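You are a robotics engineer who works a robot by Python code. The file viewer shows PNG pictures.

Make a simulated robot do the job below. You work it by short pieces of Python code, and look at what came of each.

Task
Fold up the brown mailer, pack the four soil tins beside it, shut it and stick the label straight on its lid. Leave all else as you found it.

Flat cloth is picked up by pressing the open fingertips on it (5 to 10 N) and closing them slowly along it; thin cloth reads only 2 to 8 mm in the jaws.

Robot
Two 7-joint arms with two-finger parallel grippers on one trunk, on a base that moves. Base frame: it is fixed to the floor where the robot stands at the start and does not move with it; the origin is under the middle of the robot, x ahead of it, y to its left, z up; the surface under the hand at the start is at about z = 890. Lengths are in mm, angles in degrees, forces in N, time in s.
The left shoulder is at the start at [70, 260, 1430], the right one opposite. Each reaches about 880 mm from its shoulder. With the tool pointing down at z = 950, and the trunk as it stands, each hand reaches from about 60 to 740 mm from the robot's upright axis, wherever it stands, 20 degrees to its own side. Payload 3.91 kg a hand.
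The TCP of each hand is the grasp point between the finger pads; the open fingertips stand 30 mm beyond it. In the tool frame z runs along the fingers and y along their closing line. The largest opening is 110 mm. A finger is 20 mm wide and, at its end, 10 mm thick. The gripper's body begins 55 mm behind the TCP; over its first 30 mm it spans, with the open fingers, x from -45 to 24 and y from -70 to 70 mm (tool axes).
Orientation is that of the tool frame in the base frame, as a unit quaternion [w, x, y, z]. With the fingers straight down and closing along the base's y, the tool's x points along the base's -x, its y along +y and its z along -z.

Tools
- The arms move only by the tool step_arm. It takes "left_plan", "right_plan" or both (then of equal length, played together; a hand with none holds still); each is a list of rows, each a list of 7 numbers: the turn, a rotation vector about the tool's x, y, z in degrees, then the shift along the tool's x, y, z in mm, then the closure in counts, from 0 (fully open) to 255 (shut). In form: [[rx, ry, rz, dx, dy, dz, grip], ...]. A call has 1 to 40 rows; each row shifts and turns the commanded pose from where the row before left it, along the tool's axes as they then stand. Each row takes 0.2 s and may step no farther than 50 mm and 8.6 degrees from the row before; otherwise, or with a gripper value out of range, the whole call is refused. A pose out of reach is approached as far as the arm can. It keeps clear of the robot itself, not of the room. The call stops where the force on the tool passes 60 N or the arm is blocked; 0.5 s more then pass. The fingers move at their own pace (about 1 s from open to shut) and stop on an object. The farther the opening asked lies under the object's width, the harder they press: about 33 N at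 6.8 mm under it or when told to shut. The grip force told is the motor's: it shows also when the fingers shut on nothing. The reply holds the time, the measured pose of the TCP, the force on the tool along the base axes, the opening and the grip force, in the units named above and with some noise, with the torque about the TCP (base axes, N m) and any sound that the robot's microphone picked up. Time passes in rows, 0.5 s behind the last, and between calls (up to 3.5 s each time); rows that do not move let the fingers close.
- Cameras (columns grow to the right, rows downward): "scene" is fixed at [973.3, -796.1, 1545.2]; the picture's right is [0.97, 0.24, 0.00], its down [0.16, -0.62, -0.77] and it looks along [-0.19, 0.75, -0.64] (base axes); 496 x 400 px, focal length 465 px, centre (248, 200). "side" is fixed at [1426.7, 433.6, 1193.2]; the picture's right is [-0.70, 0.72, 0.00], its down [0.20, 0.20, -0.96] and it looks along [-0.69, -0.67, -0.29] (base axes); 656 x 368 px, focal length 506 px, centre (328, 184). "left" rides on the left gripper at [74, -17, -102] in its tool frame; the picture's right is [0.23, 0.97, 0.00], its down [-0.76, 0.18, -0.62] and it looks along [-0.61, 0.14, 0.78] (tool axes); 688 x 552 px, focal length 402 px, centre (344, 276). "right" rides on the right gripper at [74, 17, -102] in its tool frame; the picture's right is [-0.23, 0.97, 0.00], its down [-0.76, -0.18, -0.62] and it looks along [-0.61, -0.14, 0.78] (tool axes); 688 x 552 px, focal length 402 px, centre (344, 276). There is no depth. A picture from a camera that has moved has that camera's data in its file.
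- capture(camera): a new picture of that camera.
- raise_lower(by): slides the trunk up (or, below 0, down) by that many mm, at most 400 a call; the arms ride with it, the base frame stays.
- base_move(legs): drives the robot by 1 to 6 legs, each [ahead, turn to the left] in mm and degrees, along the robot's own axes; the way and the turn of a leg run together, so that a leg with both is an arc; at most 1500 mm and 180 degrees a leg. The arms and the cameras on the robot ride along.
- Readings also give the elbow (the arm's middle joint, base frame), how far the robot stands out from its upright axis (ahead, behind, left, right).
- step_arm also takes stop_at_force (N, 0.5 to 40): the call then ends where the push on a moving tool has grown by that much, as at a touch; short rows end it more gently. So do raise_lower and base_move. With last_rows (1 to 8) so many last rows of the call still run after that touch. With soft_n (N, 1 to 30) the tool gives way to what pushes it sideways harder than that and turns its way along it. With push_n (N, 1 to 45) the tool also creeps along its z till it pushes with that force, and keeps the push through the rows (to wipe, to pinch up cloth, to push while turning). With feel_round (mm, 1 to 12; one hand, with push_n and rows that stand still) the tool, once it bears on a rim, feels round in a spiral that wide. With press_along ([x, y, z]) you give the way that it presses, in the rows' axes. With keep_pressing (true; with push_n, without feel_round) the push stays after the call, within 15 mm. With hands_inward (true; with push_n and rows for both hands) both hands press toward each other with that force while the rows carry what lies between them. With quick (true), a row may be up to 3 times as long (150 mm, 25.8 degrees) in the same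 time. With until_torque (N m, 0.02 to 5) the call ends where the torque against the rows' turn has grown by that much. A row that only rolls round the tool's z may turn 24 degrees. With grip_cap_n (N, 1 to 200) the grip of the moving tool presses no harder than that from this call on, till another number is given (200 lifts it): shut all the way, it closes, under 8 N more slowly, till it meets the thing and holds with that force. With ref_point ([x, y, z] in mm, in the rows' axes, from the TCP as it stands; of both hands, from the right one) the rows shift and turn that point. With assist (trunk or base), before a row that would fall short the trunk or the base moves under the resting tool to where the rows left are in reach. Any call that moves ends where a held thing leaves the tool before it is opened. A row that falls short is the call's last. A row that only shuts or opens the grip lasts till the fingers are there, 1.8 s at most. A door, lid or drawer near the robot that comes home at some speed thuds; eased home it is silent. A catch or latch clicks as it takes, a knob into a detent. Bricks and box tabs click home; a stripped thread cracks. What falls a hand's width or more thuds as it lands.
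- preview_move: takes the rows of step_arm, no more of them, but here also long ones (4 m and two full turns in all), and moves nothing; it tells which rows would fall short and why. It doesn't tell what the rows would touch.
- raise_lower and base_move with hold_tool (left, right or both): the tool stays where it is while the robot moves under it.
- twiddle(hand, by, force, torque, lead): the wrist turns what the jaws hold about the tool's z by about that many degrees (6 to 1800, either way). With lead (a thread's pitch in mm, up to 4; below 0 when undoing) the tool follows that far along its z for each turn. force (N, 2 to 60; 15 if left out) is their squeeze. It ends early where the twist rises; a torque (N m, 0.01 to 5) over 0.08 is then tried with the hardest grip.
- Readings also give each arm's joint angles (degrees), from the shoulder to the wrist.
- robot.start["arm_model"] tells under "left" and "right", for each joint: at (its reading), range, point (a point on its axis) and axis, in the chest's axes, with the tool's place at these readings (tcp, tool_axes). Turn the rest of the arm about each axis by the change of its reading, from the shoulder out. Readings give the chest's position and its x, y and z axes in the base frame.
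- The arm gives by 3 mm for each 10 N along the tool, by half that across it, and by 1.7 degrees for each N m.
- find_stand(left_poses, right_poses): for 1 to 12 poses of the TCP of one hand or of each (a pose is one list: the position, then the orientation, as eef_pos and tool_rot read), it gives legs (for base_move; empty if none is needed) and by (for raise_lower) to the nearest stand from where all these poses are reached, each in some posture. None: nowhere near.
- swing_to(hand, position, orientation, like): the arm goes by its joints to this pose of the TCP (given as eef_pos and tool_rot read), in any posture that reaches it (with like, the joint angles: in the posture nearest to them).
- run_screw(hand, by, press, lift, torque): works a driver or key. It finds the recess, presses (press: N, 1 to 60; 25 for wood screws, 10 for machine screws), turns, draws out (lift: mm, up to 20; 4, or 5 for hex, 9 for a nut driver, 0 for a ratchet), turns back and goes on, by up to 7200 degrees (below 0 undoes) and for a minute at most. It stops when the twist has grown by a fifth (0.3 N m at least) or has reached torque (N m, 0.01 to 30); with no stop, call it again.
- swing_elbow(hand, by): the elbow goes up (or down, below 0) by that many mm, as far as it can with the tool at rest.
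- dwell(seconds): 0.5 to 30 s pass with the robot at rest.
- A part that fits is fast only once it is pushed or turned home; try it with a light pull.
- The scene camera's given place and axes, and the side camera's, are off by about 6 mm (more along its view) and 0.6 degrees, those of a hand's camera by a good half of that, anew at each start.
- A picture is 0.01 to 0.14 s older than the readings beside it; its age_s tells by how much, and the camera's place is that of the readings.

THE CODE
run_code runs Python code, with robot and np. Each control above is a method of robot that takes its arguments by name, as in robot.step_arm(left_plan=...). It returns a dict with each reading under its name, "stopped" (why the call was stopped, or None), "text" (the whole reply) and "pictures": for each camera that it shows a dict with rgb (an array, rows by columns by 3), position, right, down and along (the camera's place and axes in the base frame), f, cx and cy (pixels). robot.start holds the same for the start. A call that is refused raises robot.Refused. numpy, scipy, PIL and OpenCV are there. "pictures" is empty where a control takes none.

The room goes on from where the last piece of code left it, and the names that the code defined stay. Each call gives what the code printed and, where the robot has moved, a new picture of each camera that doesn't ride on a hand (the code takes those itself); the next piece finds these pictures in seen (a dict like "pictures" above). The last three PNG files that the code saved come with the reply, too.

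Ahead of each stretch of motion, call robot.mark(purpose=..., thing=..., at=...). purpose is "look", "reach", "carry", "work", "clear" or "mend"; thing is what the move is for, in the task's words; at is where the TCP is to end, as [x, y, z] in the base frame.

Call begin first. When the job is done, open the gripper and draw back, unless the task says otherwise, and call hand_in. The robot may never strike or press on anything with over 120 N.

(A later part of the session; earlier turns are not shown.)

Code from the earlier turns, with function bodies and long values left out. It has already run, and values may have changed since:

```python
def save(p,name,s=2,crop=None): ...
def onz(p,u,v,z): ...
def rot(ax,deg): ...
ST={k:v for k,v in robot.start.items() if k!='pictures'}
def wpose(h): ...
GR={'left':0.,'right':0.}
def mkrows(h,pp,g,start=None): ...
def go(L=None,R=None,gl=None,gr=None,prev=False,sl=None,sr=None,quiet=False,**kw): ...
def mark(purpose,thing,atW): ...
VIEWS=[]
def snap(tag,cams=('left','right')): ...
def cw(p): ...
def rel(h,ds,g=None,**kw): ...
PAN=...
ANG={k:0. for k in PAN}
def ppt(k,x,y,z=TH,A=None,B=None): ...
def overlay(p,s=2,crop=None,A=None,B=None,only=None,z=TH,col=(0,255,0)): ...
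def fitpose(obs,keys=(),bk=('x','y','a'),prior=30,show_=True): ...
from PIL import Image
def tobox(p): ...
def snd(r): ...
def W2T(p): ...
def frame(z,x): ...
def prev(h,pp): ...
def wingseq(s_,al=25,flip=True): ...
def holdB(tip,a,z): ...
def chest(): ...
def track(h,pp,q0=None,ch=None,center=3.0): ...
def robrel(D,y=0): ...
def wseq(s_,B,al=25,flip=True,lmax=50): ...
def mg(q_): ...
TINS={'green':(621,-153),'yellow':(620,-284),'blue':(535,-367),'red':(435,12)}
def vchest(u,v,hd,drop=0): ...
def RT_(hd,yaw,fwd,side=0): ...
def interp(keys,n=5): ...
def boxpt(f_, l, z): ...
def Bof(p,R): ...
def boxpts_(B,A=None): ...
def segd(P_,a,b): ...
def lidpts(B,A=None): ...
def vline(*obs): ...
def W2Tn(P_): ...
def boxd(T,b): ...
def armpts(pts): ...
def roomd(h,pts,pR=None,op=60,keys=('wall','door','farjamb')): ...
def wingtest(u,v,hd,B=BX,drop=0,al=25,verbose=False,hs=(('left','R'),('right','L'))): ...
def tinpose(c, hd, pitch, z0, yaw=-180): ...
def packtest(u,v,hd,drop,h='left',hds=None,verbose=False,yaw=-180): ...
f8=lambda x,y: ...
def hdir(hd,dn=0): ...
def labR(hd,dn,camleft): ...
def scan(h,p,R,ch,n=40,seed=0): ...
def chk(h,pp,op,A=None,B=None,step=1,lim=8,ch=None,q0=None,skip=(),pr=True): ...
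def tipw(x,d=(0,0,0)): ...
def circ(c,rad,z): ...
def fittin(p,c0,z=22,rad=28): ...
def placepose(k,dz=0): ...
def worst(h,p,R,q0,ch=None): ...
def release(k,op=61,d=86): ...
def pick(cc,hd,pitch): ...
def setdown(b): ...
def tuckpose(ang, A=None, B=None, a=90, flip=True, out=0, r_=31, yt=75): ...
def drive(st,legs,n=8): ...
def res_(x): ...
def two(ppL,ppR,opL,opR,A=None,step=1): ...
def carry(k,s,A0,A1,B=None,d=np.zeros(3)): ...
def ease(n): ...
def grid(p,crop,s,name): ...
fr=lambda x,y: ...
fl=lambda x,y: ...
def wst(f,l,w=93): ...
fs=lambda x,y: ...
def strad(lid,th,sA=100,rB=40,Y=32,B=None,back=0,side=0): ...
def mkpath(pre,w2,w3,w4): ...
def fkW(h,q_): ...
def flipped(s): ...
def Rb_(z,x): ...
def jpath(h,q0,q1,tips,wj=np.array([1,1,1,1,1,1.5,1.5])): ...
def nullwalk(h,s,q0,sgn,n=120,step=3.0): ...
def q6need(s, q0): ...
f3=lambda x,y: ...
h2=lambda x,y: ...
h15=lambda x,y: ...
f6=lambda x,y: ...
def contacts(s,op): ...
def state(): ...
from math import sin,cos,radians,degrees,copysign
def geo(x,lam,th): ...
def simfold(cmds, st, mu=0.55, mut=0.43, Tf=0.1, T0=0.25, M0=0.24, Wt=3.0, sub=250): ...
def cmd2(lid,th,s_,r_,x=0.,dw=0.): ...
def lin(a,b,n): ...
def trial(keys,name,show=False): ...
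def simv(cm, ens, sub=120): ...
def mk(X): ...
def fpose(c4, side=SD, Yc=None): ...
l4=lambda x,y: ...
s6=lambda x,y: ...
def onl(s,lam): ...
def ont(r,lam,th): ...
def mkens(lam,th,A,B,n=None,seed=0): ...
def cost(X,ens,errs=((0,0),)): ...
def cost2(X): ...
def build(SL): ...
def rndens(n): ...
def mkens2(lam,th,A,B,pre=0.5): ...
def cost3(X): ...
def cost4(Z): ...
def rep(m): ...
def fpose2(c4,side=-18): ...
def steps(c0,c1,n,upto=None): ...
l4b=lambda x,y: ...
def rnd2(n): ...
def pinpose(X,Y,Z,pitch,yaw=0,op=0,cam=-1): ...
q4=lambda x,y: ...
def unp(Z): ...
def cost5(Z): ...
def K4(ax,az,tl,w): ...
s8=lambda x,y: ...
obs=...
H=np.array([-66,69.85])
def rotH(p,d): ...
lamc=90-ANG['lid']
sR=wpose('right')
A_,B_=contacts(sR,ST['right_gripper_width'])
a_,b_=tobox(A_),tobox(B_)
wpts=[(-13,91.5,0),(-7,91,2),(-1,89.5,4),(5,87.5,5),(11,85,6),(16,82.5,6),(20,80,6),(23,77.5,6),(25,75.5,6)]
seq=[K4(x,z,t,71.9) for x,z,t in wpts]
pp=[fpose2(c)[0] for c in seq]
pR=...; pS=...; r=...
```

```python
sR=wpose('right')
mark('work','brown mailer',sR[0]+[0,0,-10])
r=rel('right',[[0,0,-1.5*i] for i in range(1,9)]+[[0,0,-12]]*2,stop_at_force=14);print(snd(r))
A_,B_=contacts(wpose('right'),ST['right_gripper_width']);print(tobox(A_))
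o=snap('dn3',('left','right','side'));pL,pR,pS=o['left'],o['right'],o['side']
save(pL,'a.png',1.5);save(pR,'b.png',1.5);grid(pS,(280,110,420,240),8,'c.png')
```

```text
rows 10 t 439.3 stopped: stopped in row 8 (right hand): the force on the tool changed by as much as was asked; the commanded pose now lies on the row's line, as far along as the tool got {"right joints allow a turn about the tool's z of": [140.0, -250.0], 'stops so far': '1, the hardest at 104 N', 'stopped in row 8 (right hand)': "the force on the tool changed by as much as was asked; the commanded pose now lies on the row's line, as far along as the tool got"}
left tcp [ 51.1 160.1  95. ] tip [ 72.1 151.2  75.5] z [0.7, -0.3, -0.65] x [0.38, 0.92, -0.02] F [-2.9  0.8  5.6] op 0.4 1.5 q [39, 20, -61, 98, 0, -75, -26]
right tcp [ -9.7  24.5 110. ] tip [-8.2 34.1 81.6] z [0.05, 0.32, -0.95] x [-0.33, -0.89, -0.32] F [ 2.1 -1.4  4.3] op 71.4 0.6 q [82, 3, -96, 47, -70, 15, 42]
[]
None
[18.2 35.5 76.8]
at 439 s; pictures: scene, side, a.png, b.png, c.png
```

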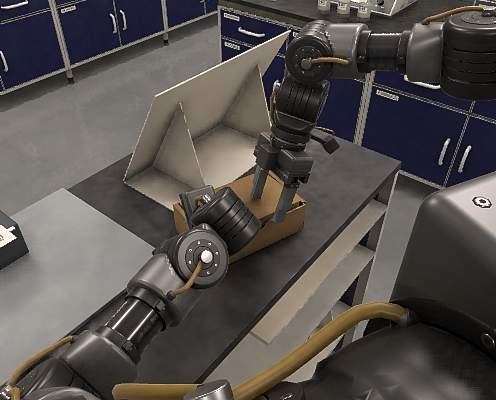

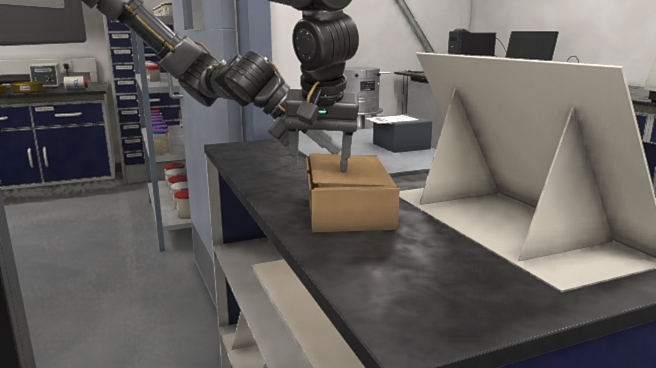

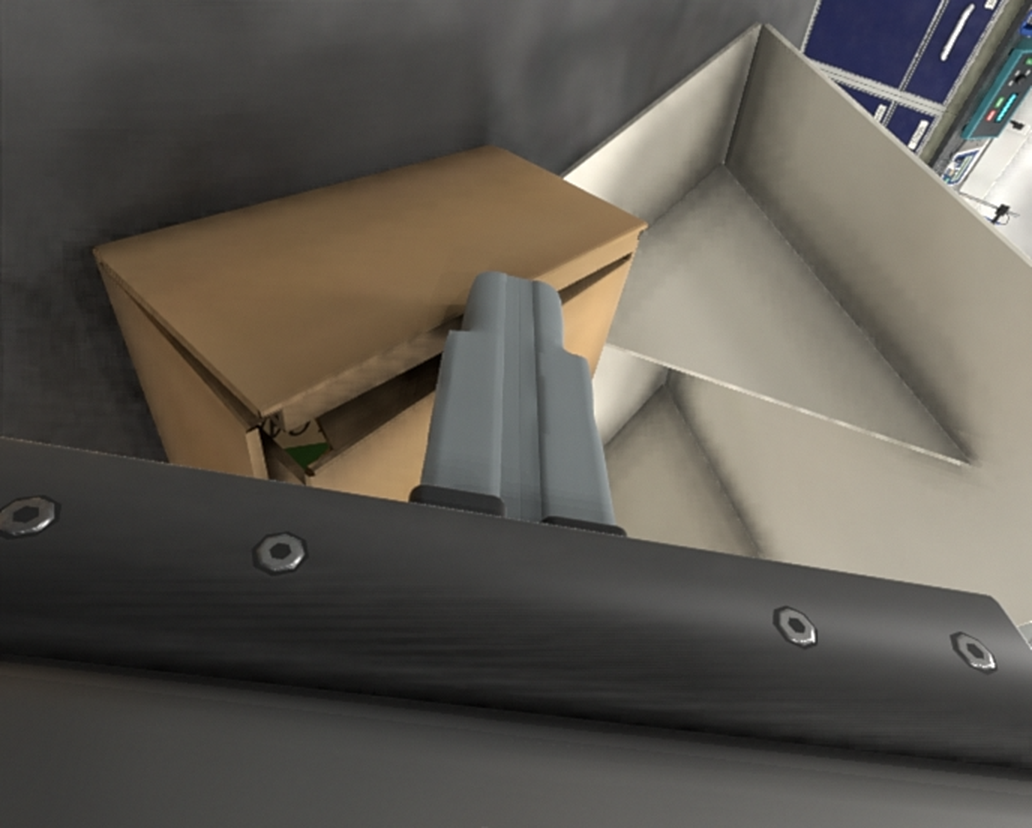

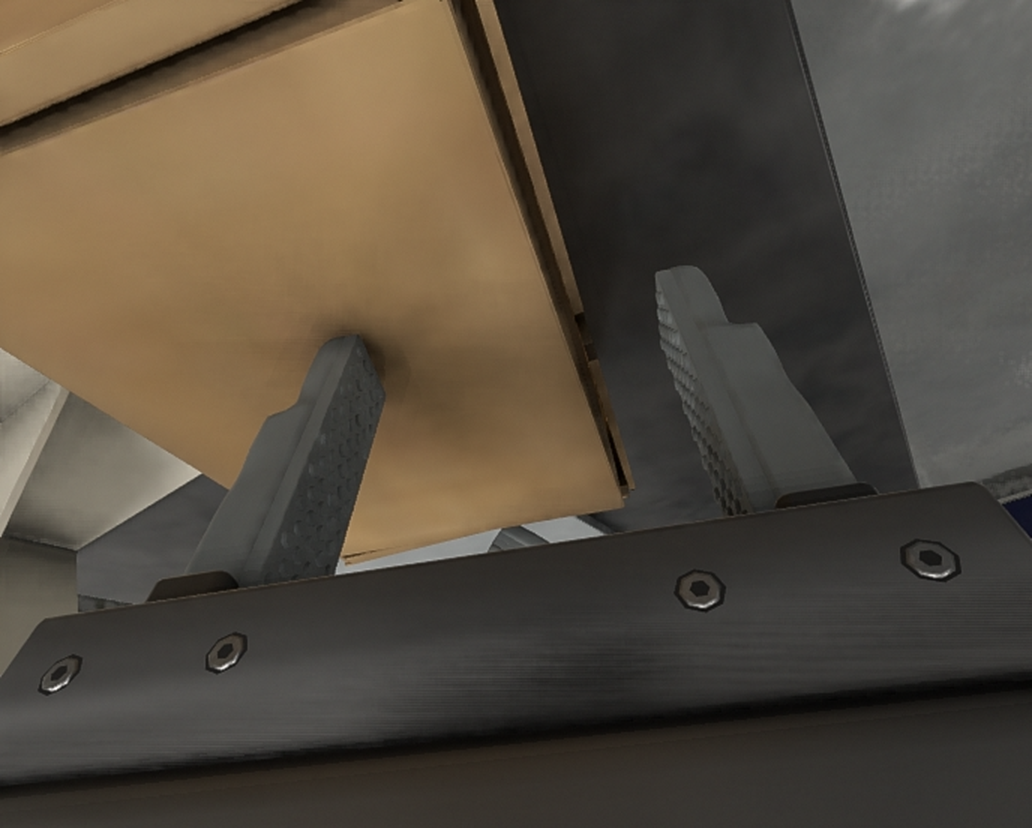

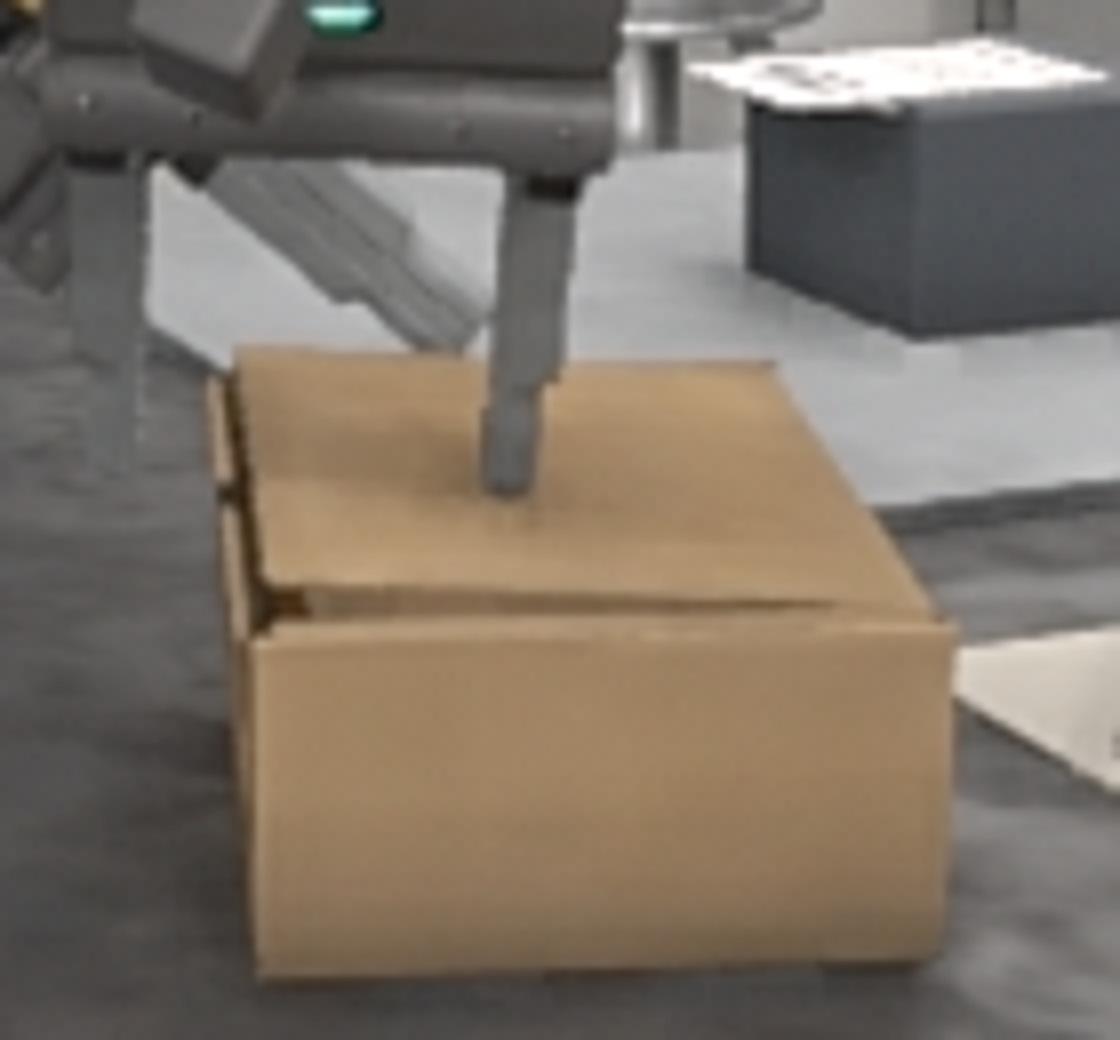

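```python
print(TINS)
print([(i,v['tag'],v['cam']) for i,v in enumerate(VIEWS)][-90:])
for k in ('wL','wR','tuck','F','iL'): print(k,PAN[k])
grid(pL,(140,230,300,340),8,'a.png')
```

```text
{'green': (620, -153), 'yellow': (620, -283), 'blue': (537, -362), 'red': (434, 12)}
[(188, 'redrel', 'left'), (189, 'blue', 'left'), (190, 'bluehov', 'left'), (191, 'blueset', 'left'), (192, 'yellow', 'left'), (193, 'yelhov', 'left'), (194, 'yelset', 'left'), (195, 'green', 'left'), (196, 'grhov', 'left'), (197, 'grset', 'left'), (198, 'packed', 'left'), (199, 'pre-drive', 'right'), (200, 'pre-drive', 'left'), (201, 'X', 'left'), (202, 'X', 'right'), (203, 'X', 'scene'), (204, 'X', 'side'), (205, 'pg', 'left'), (206, 'pg', 'right'), (207, 'pg', 'side'), (208, 'pinch', 'left'), (209, 'pinch', 'right'), (210, 'pinch', 'side'), (211, 'tuckfold', 'left'), (212, 'tuckfold', 'right'), (213, 'tuckfold', 'side'), (214, 'wpg', 'left'), (215, 'wpg', 'right'), (216, 'wpg', 'side'), (217, 'wfold', 'left'), (218, 'wfold', 'right'), (219, 'wfold', 'side'), (220, 'wtip', 'left'), (221, 'wtip', 'right'), (222, 'wtip', 'side'), (223, 'stpre', 'left'), (224, 'stpre', 'right'), (225, 'stpre', 'side'), (226, 'bk', 'left'), (227, 'bk', 'right'), (228, 'bk', 'side'), (229, 'stpre2', 'left'), (230, 'stpre2', 'right'), (231, 'stpre2', 'side'), (232, 'touchA', 'right'), (233, 'touchA', 'side'), (234, 'Lout', 'left'), (235, 'Lout', 'right'), (236, 'Lout', 'side'), (237, 'tfold', 'left'), (238, 'tfold', 'right'), (239, 'tfold', 'side'), (240, 'tfold', 'scene'), (241, 'low', 'left'), (242, 'low', 'right'), (243, 'low', 'side'), (244, 'low', 'scene'), (245, 'wide', 'left'), (246, 'wide', 'right'), (247, 'wide', 'side'), (248, 'wide', 'scene'), (249, 'wide2', 'left'), (250, 'wide2', 'right'), (251, 'wide2', 'side'),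 (252, 'wide2', 'scene'), (253, 'sq1', 'left'), (254, 'sq1', 'right'), (255, 'sq1', 'side'), (256, 'sq1', 'scene'), (257, 'pin0', 'left'), (258, 'pin0', 'right'), (259, 'pin0', 'side'), (260, 'pin1', 'left'), (261, 'pin1', 'right'), (262, 'pin1', 'side'), (263, 'pin2', 'left'), (264, 'pin2', 'right'), (265, 'pin2', 'side'), (266, 'sq2', 'left'), (267, 'sq2', 'right'), (268, 'sq2', 'side'), (269, 'dn1', 'left'), (270, 'dn1', 'right'), (271, 'dn1', 'side'), (272, 'dn2', 'left'), (273, 'dn2', 'right'), (274, 'dn2', 'side'), (275, 'dn3', 'left'), (276, 'dn3', 'right'), (277, 'dn3', 'side')]
wL ('lid', (0, 96.5), (1, 0), [(-137, 96.5), (-140, 108), (-150, 124), (-168, 142), (-192, 156), (-237, 156), (-258, 96.5)])
wR ('lid', (0, -96.5), (-1, 0), [(-137, -96.5), (-140, -108), (-150, -124), (-168, -142), (-192, -156), (-237, -156), (-258, -96.5)])
tuck ('lid', (-264, 0), (0, 1), [(-264, 92), (-308, 92), (-320, 87), (-326, 74), (-326, -74), (-320, -87), (-308, -92), (-264, -92)])
F ('bot', (66, 0), (0, -1), [(66, 105), (133.5, 105), (133.5, 10.5), (126, 7.5), (123, 0), (126, -7.5), (133.5, -10.5), (133.5, -105), (66, -105)])
iL ('sL', (0, 181.5), (1, 0), [(63.5, 181.5), (60.5, 247.5), (47, 247.5), (45.5, 250.5), (24, 250.5), (22.5, 247.5), (-22.5, 247.5), (-24, 250.5), (-45.5, 250.5), (-47, 247.5), (-60.5, 247.5), (-63.5, 181.5)])
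at 439 s; pictures: a.png
```

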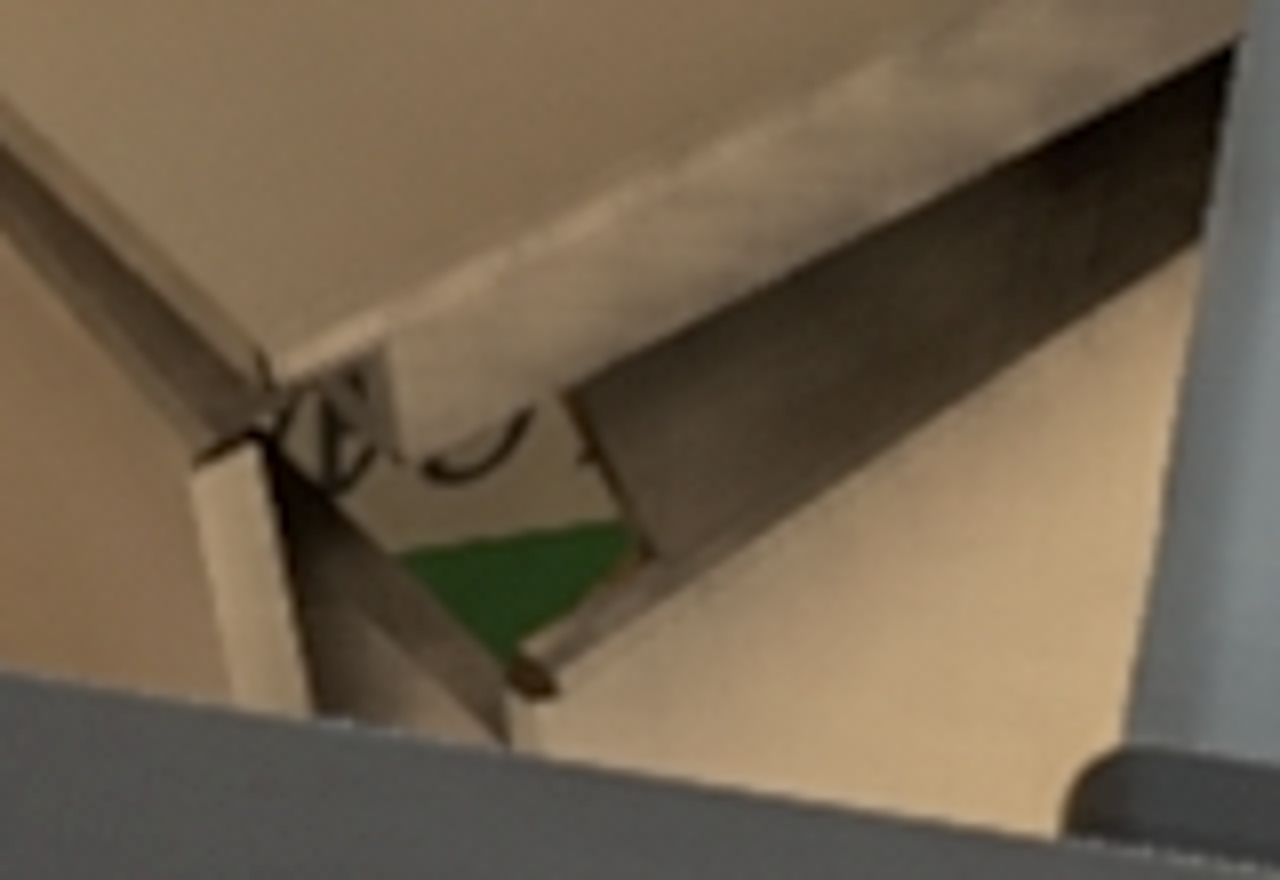

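```python
save(VIEWS[198],'a.png',2)
grid(VIEWS[270],(300,0,500,200),6,'b.png')
grid(VIEWS[273],(260,0,460,360),4,'c.png')
```

```text
at 439 s; pictures: a.png, b.png, c.png
```

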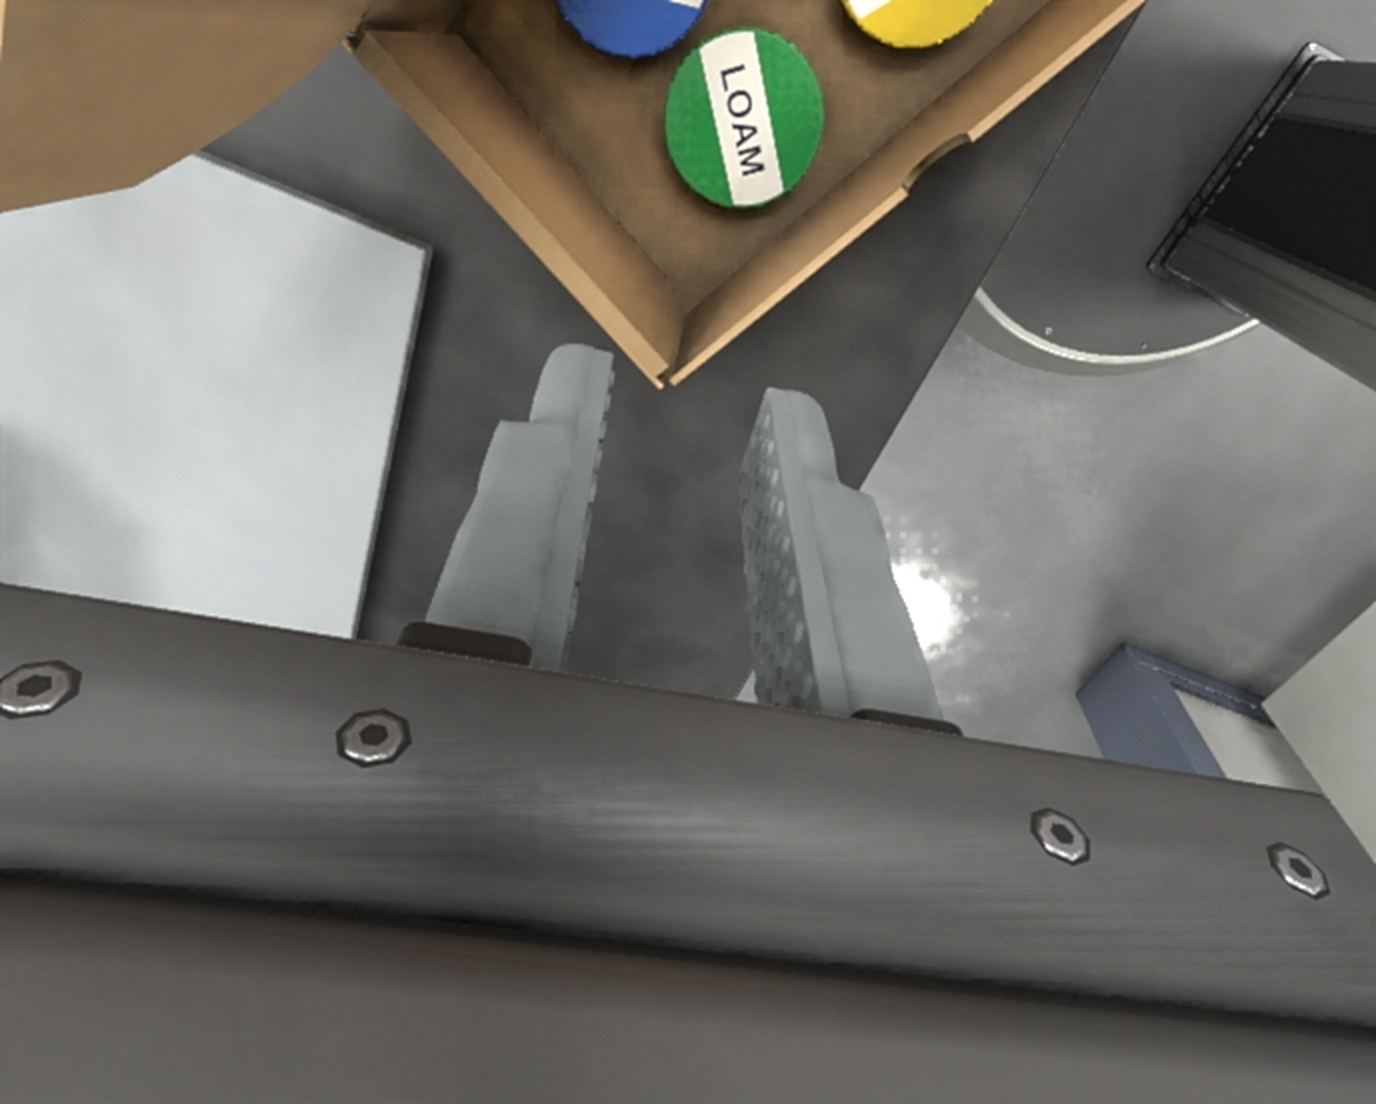

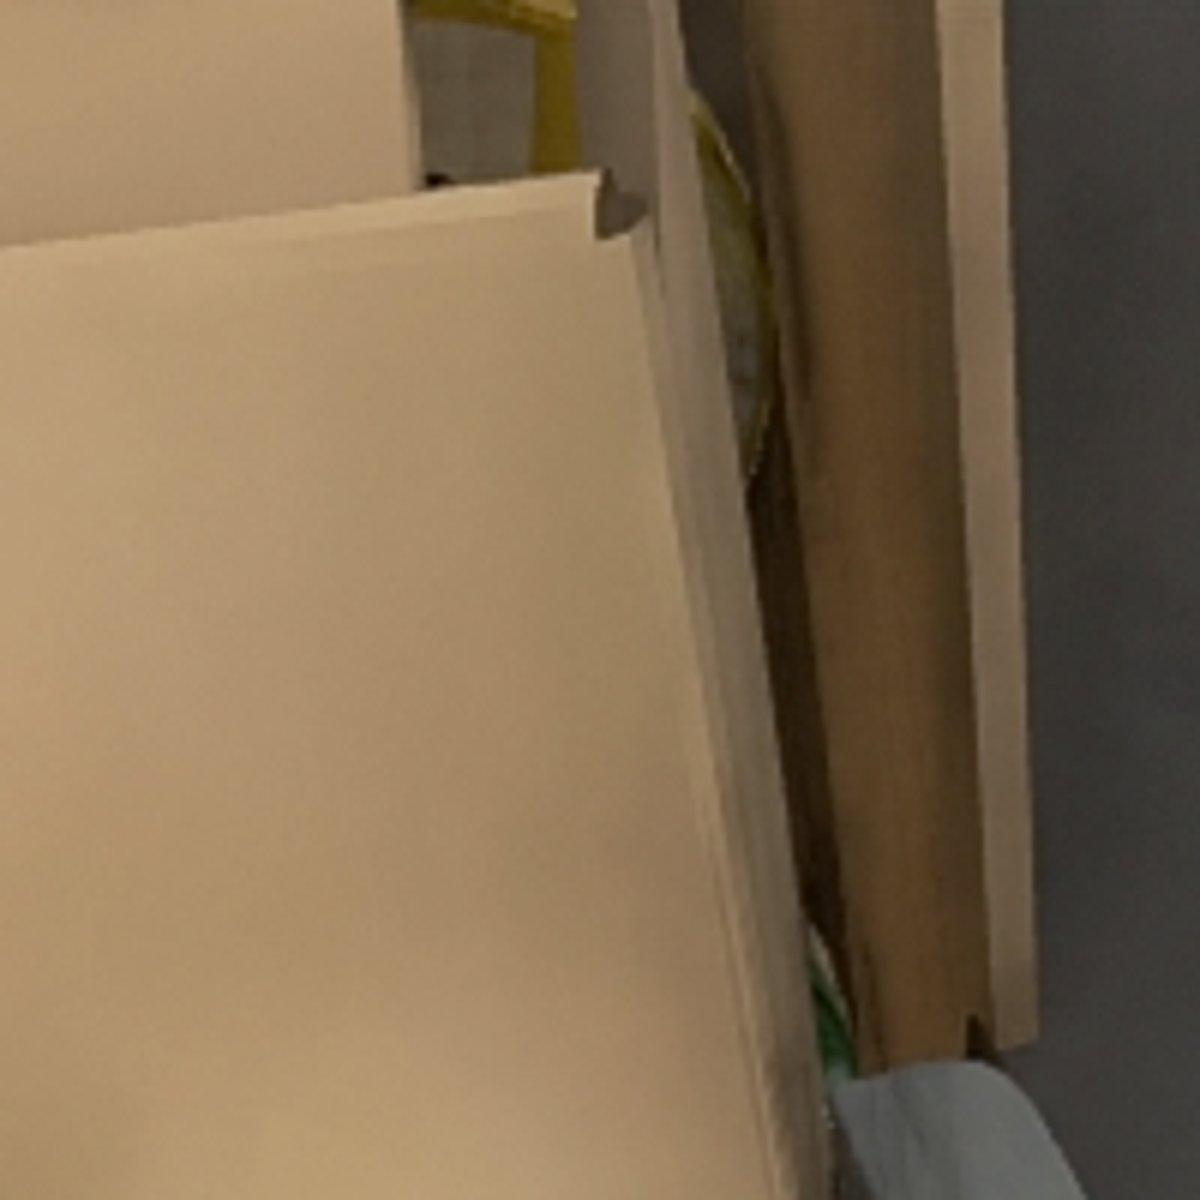

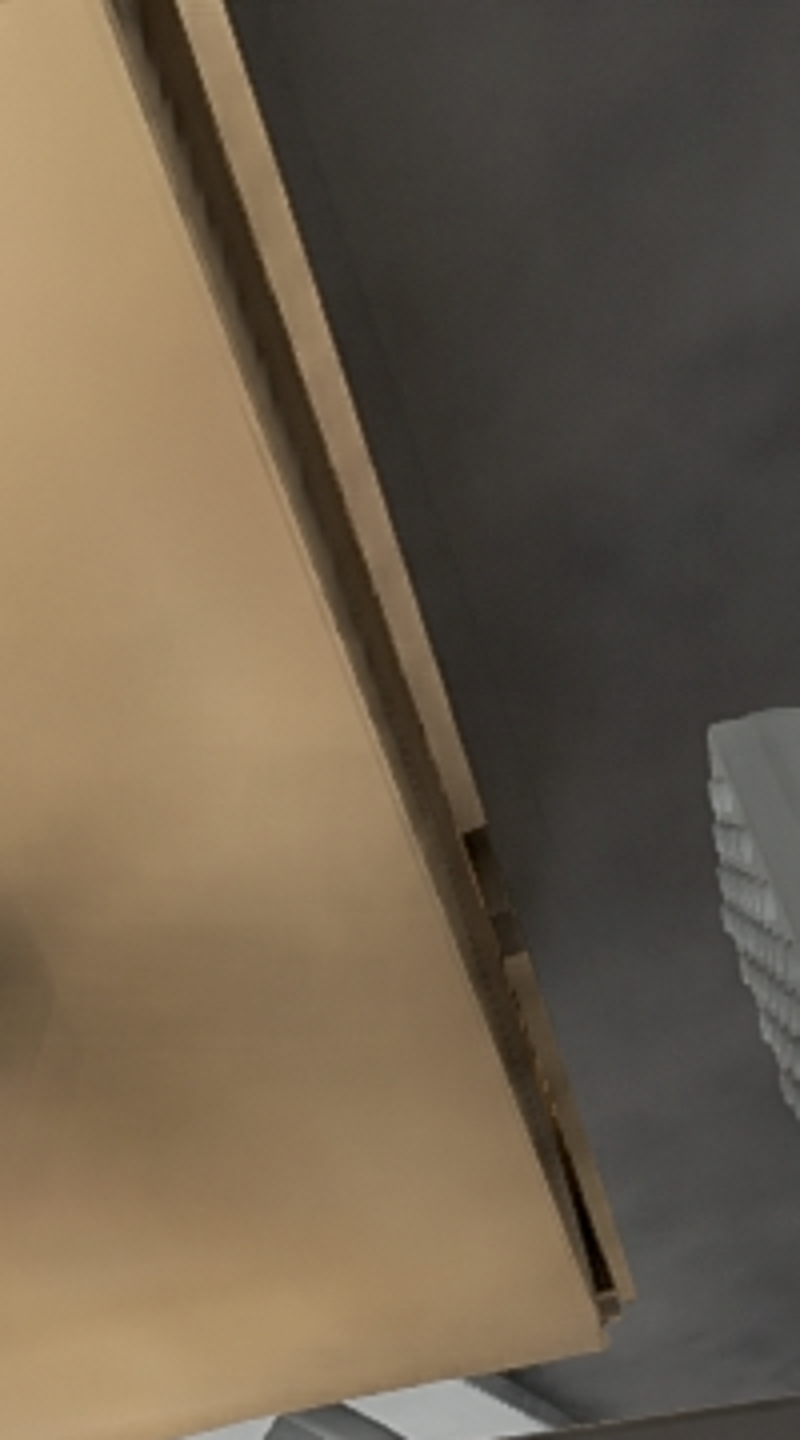

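```python
p=VIEWS[270];c=cw(p);print('cam',tobox(c['position']))
g6=lambda x,y:(300+x/6,y/6)
for nm,uv,zs in (('yellow edge',g6(778,330),(16,22,28)),('yellow top-left',g6(480,0),(22,)),('green edge',g6(855,1060),(16,22,28)),('floor line',g6(745,10),(2.7,)),('floor line',g6(845,900),(2.7,)),('wall top inner',g6(940,0),(68.9,)),('wall top inner',g6(990,1040),(68.9,))):
    print(nm,[tobox(onz(c,*uv,z)).round(1) for z in zs])
p=VIEWS[198];c=cw(p);print(c['position'])
for nm,uv,z in (('corner floor',(343,158),2.7),('corner top',(333,191),69),('back floor',(229,18),2.7),('wall top far',(570,2),69),('green c',(372,59),22),('green L',(333,59),22),('green R',(412,59),22),('yellow edge',(458,23),22)): print(nm,onz(c,*uv,z).round(1))
grid(VIEWS[253],(480,260,620,400),8,'a.png');grid(VIEWS[257],(180,200,320,310),8,'b.png');grid(VIEWS[266],(160,250,300,340),8,'c.png')
```

```text
cam [ 46.  134.3 188.9]
yellow edge [array([63.3, 36.4, 16. ]), array([62.7, 39.8, 22. ]), array([62.1, 43.2, 28. ])]
yellow top-left [array([47.1, 65.5, 22. ])]
green edge [array([ 63.4, -34.9,  16. ]), array([ 62.8, -29. ,  22. ]), array([ 62.2, -23.2,  28. ])]
floor line [array([64.7, 51.6,  2.7])]
floor line [array([ 65.4, -27.2,   2.7])]
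wall top inner [array([66.5, 78.9, 68.9])]
wall top inner [array([66.7, 15.9, 68.9])]
[  2.7  71.9 330.6]
corner floor [ -5.1 172.4   2.7]
corner top [ -6.4 175.7  69. ]
back floor [107.8 116.8   2.7]
wall top far [-77.5  27.7  69. ]
green c [ 4.5 96.8 22. ]
green L [ 28.7 107.7  22. ]
green R [-19.9  85.8  22. ]
yellow edge [-36.6  56.1  22. ]
at 439 s; pictures: a.png, b.png, c.png
```

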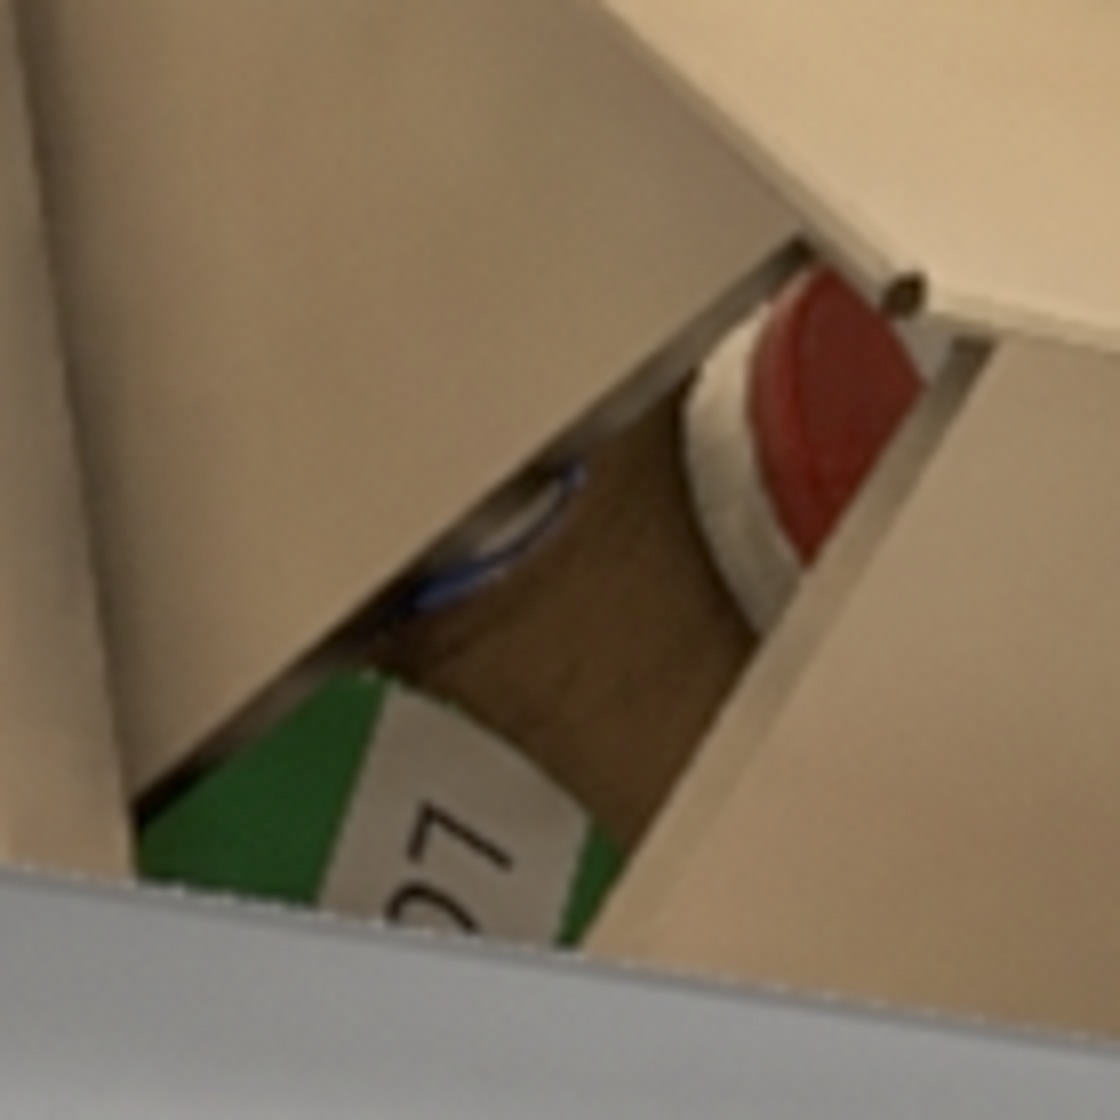

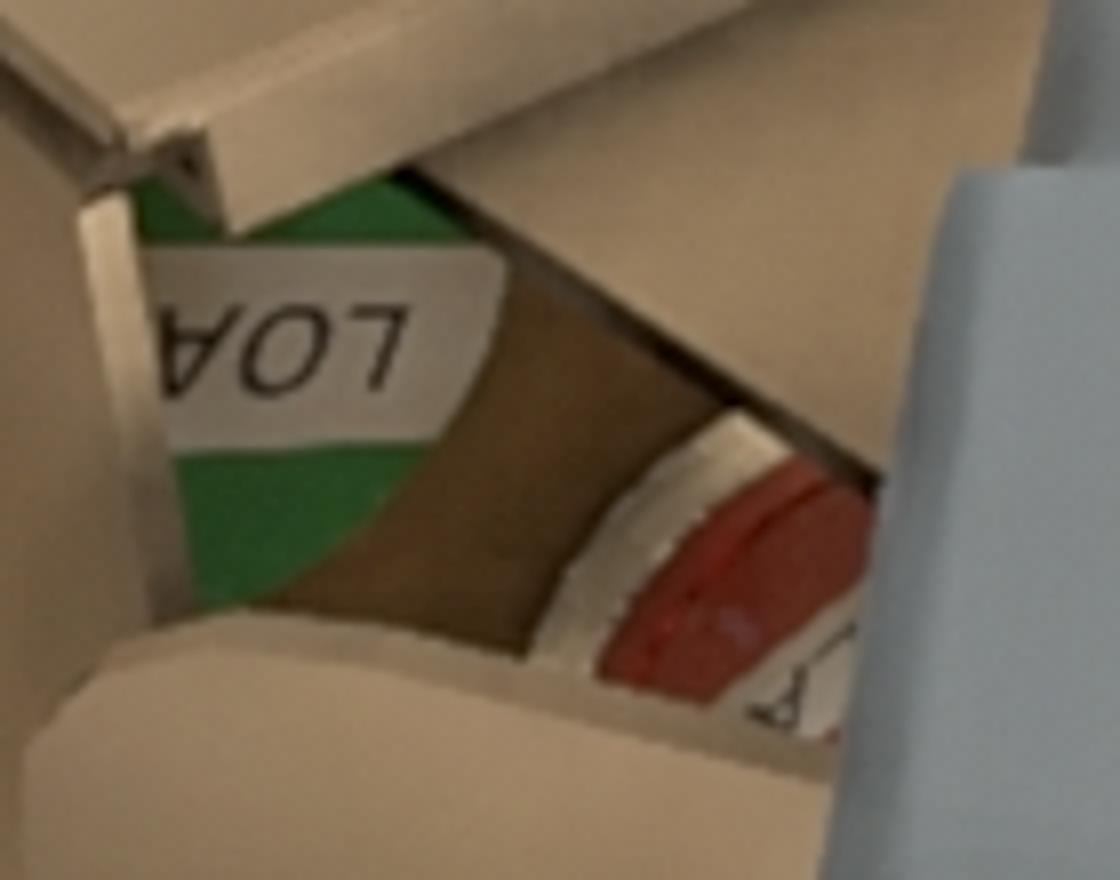

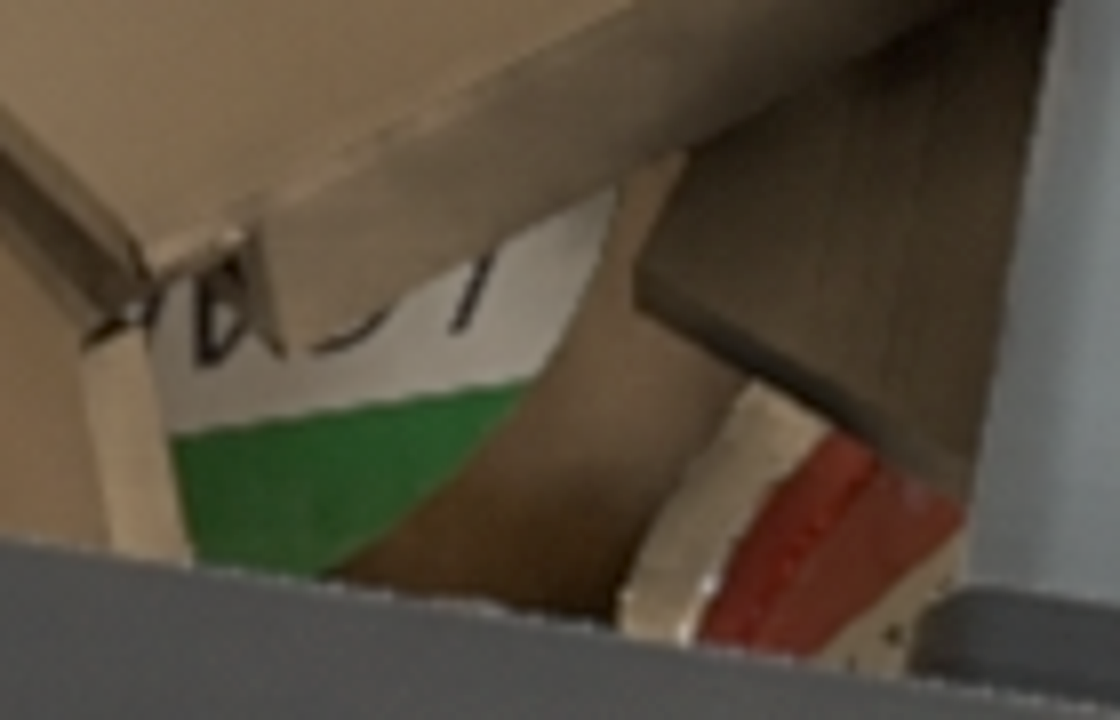

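```python
def inb(P,B): return (rot([0,0,1],B[2]).T@(P-[B[0],B[1],0])).round(1)
for nm,i,B,uvs in (('low',241,(28.9,47.6,160.7),[(531.5,323.5)]),('wide',245,(39.7,45.5,162.7),[(400+513/4,140+687/4),(400+607/4,140+752/4)]),('sq1',253,(49.4,42.8,164.0),[(480+390/8,260+680/8),(480+590/8,260+818/8)]),('pin0',257,(49.4,42.8,164.0),[(180+500/8,200+248/8),(180+440/8,200+440/8)])):
    c=cw(VIEWS[i]);print(nm,[(onz(c,*uv,21).round(1),inb(onz(c,*uv,21),B)) for uv in uvs])
c=cw(VIEWS[198]);e=np.array([-0.433,-0.901,0]);n=np.array([-0.901,0.433,0]);c0_=np.array([-5.1,172.4,0])
for uv in ((349,22.5),(376.5,16),(372,59)): P=onz(c,*uv,21);print('packed',P.round(1),64.65+(P-c0_)@n,-100.15+(P-c0_)@e)
ims=[]
for i in (197,200,201,202,205,206,211,212,217,218,229,230):
    im=Image.fromarray(VIEWS[i]['rgb']).resize((458,368));ims.append(np.array(im))
Image.fromarray(np.vstack([np.hstack(ims[j*3:j*3+3]) for j in range(4)])).save('a.png')
```

```text
low [(array([33.9, 93.3, 21. ]), array([ 10.4, -44.8,  21. ]))]
wide [(array([42.4, 91.9, 21. ]), array([ 11.2, -45.1,  21. ])), (array([29.7, 79.3, 21. ]), array([ 19.6, -29.3,  21. ]))]
sq1 [(array([50.6, 89.6, 21. ]), array([ 11.8, -45.3,  21. ])), (array([38.1, 76.7, 21. ]), array([ 20.2, -29.5,  21. ]))]
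pin0 [(array([45.3, 90.5, 21. ]), array([ 17.1, -44.7,  21. ])), (array([34.3, 76.6, 21. ]), array([ 23.8, -28.3,  21. ]))]
packed [27.4 84.1 21. ] -2.842977049871152 -34.69101061491885
packed [12.6 73.7 21. ] 6.000276044687901 -18.86728506449529
packed [ 4.5 96.9 21. ] 23.325330380118686 -36.2768946001762
at 439 s; pictures: a.png
```

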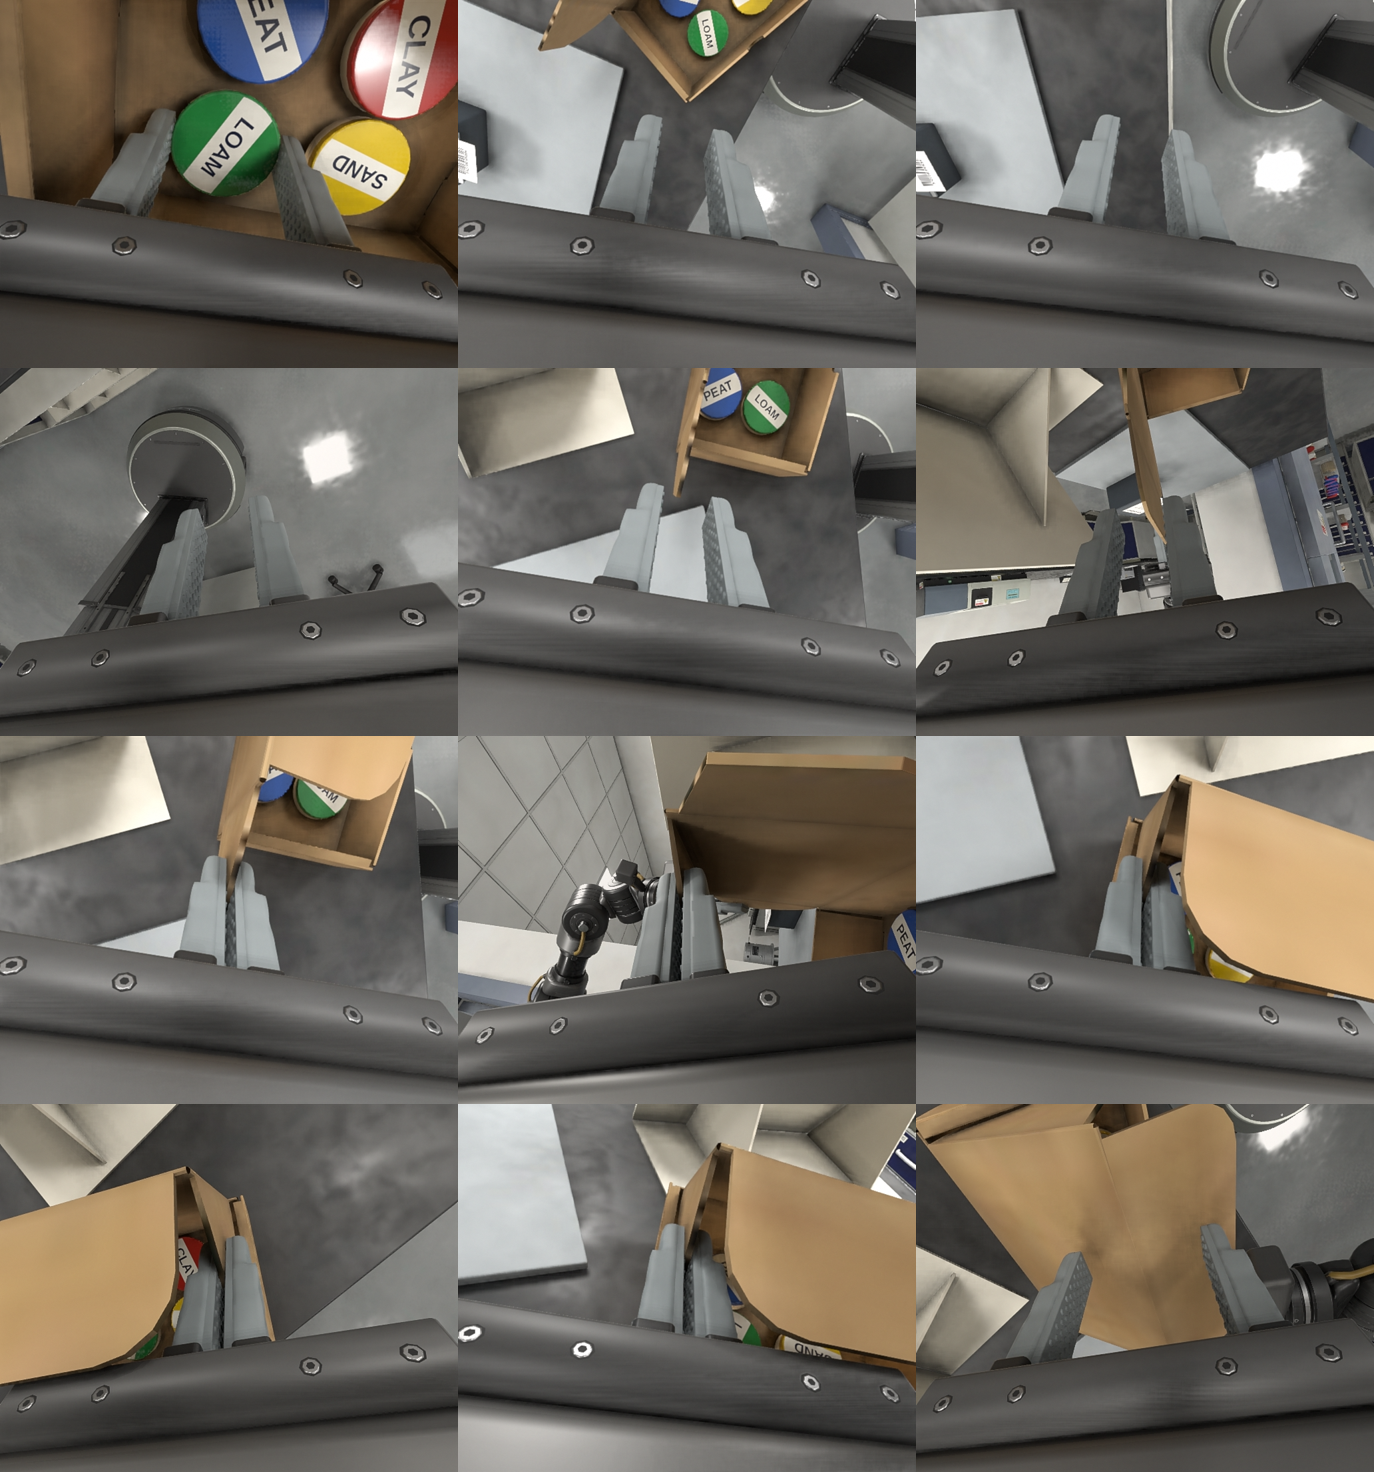

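```python
ims=[np.array(Image.fromarray(VIEWS[i]['rgb']).crop((300,0,688,400)).resize((776,800),Image.BICUBIC)) for i in (205,211)]
Image.fromarray(np.hstack(ims)).save('a.png')
ims=[np.array(Image.fromarray(VIEWS[i]['rgb']).crop((300,60,688,460)).resize((776,800),Image.BICUBIC)) for i in (229,234)]
Image.fromarray(np.hstack(ims)).save('b.png')
ims=[np.array(Image.fromarray(VIEWS[i]['rgb']).crop((300,60,688,460)).resize((776,800),Image.BICUBIC)) for i in (237,241)]
Image.fromarray(np.hstack(ims)).save('c.png')
```

```text
at 439 s; pictures: a.png, b.png, c.png
```

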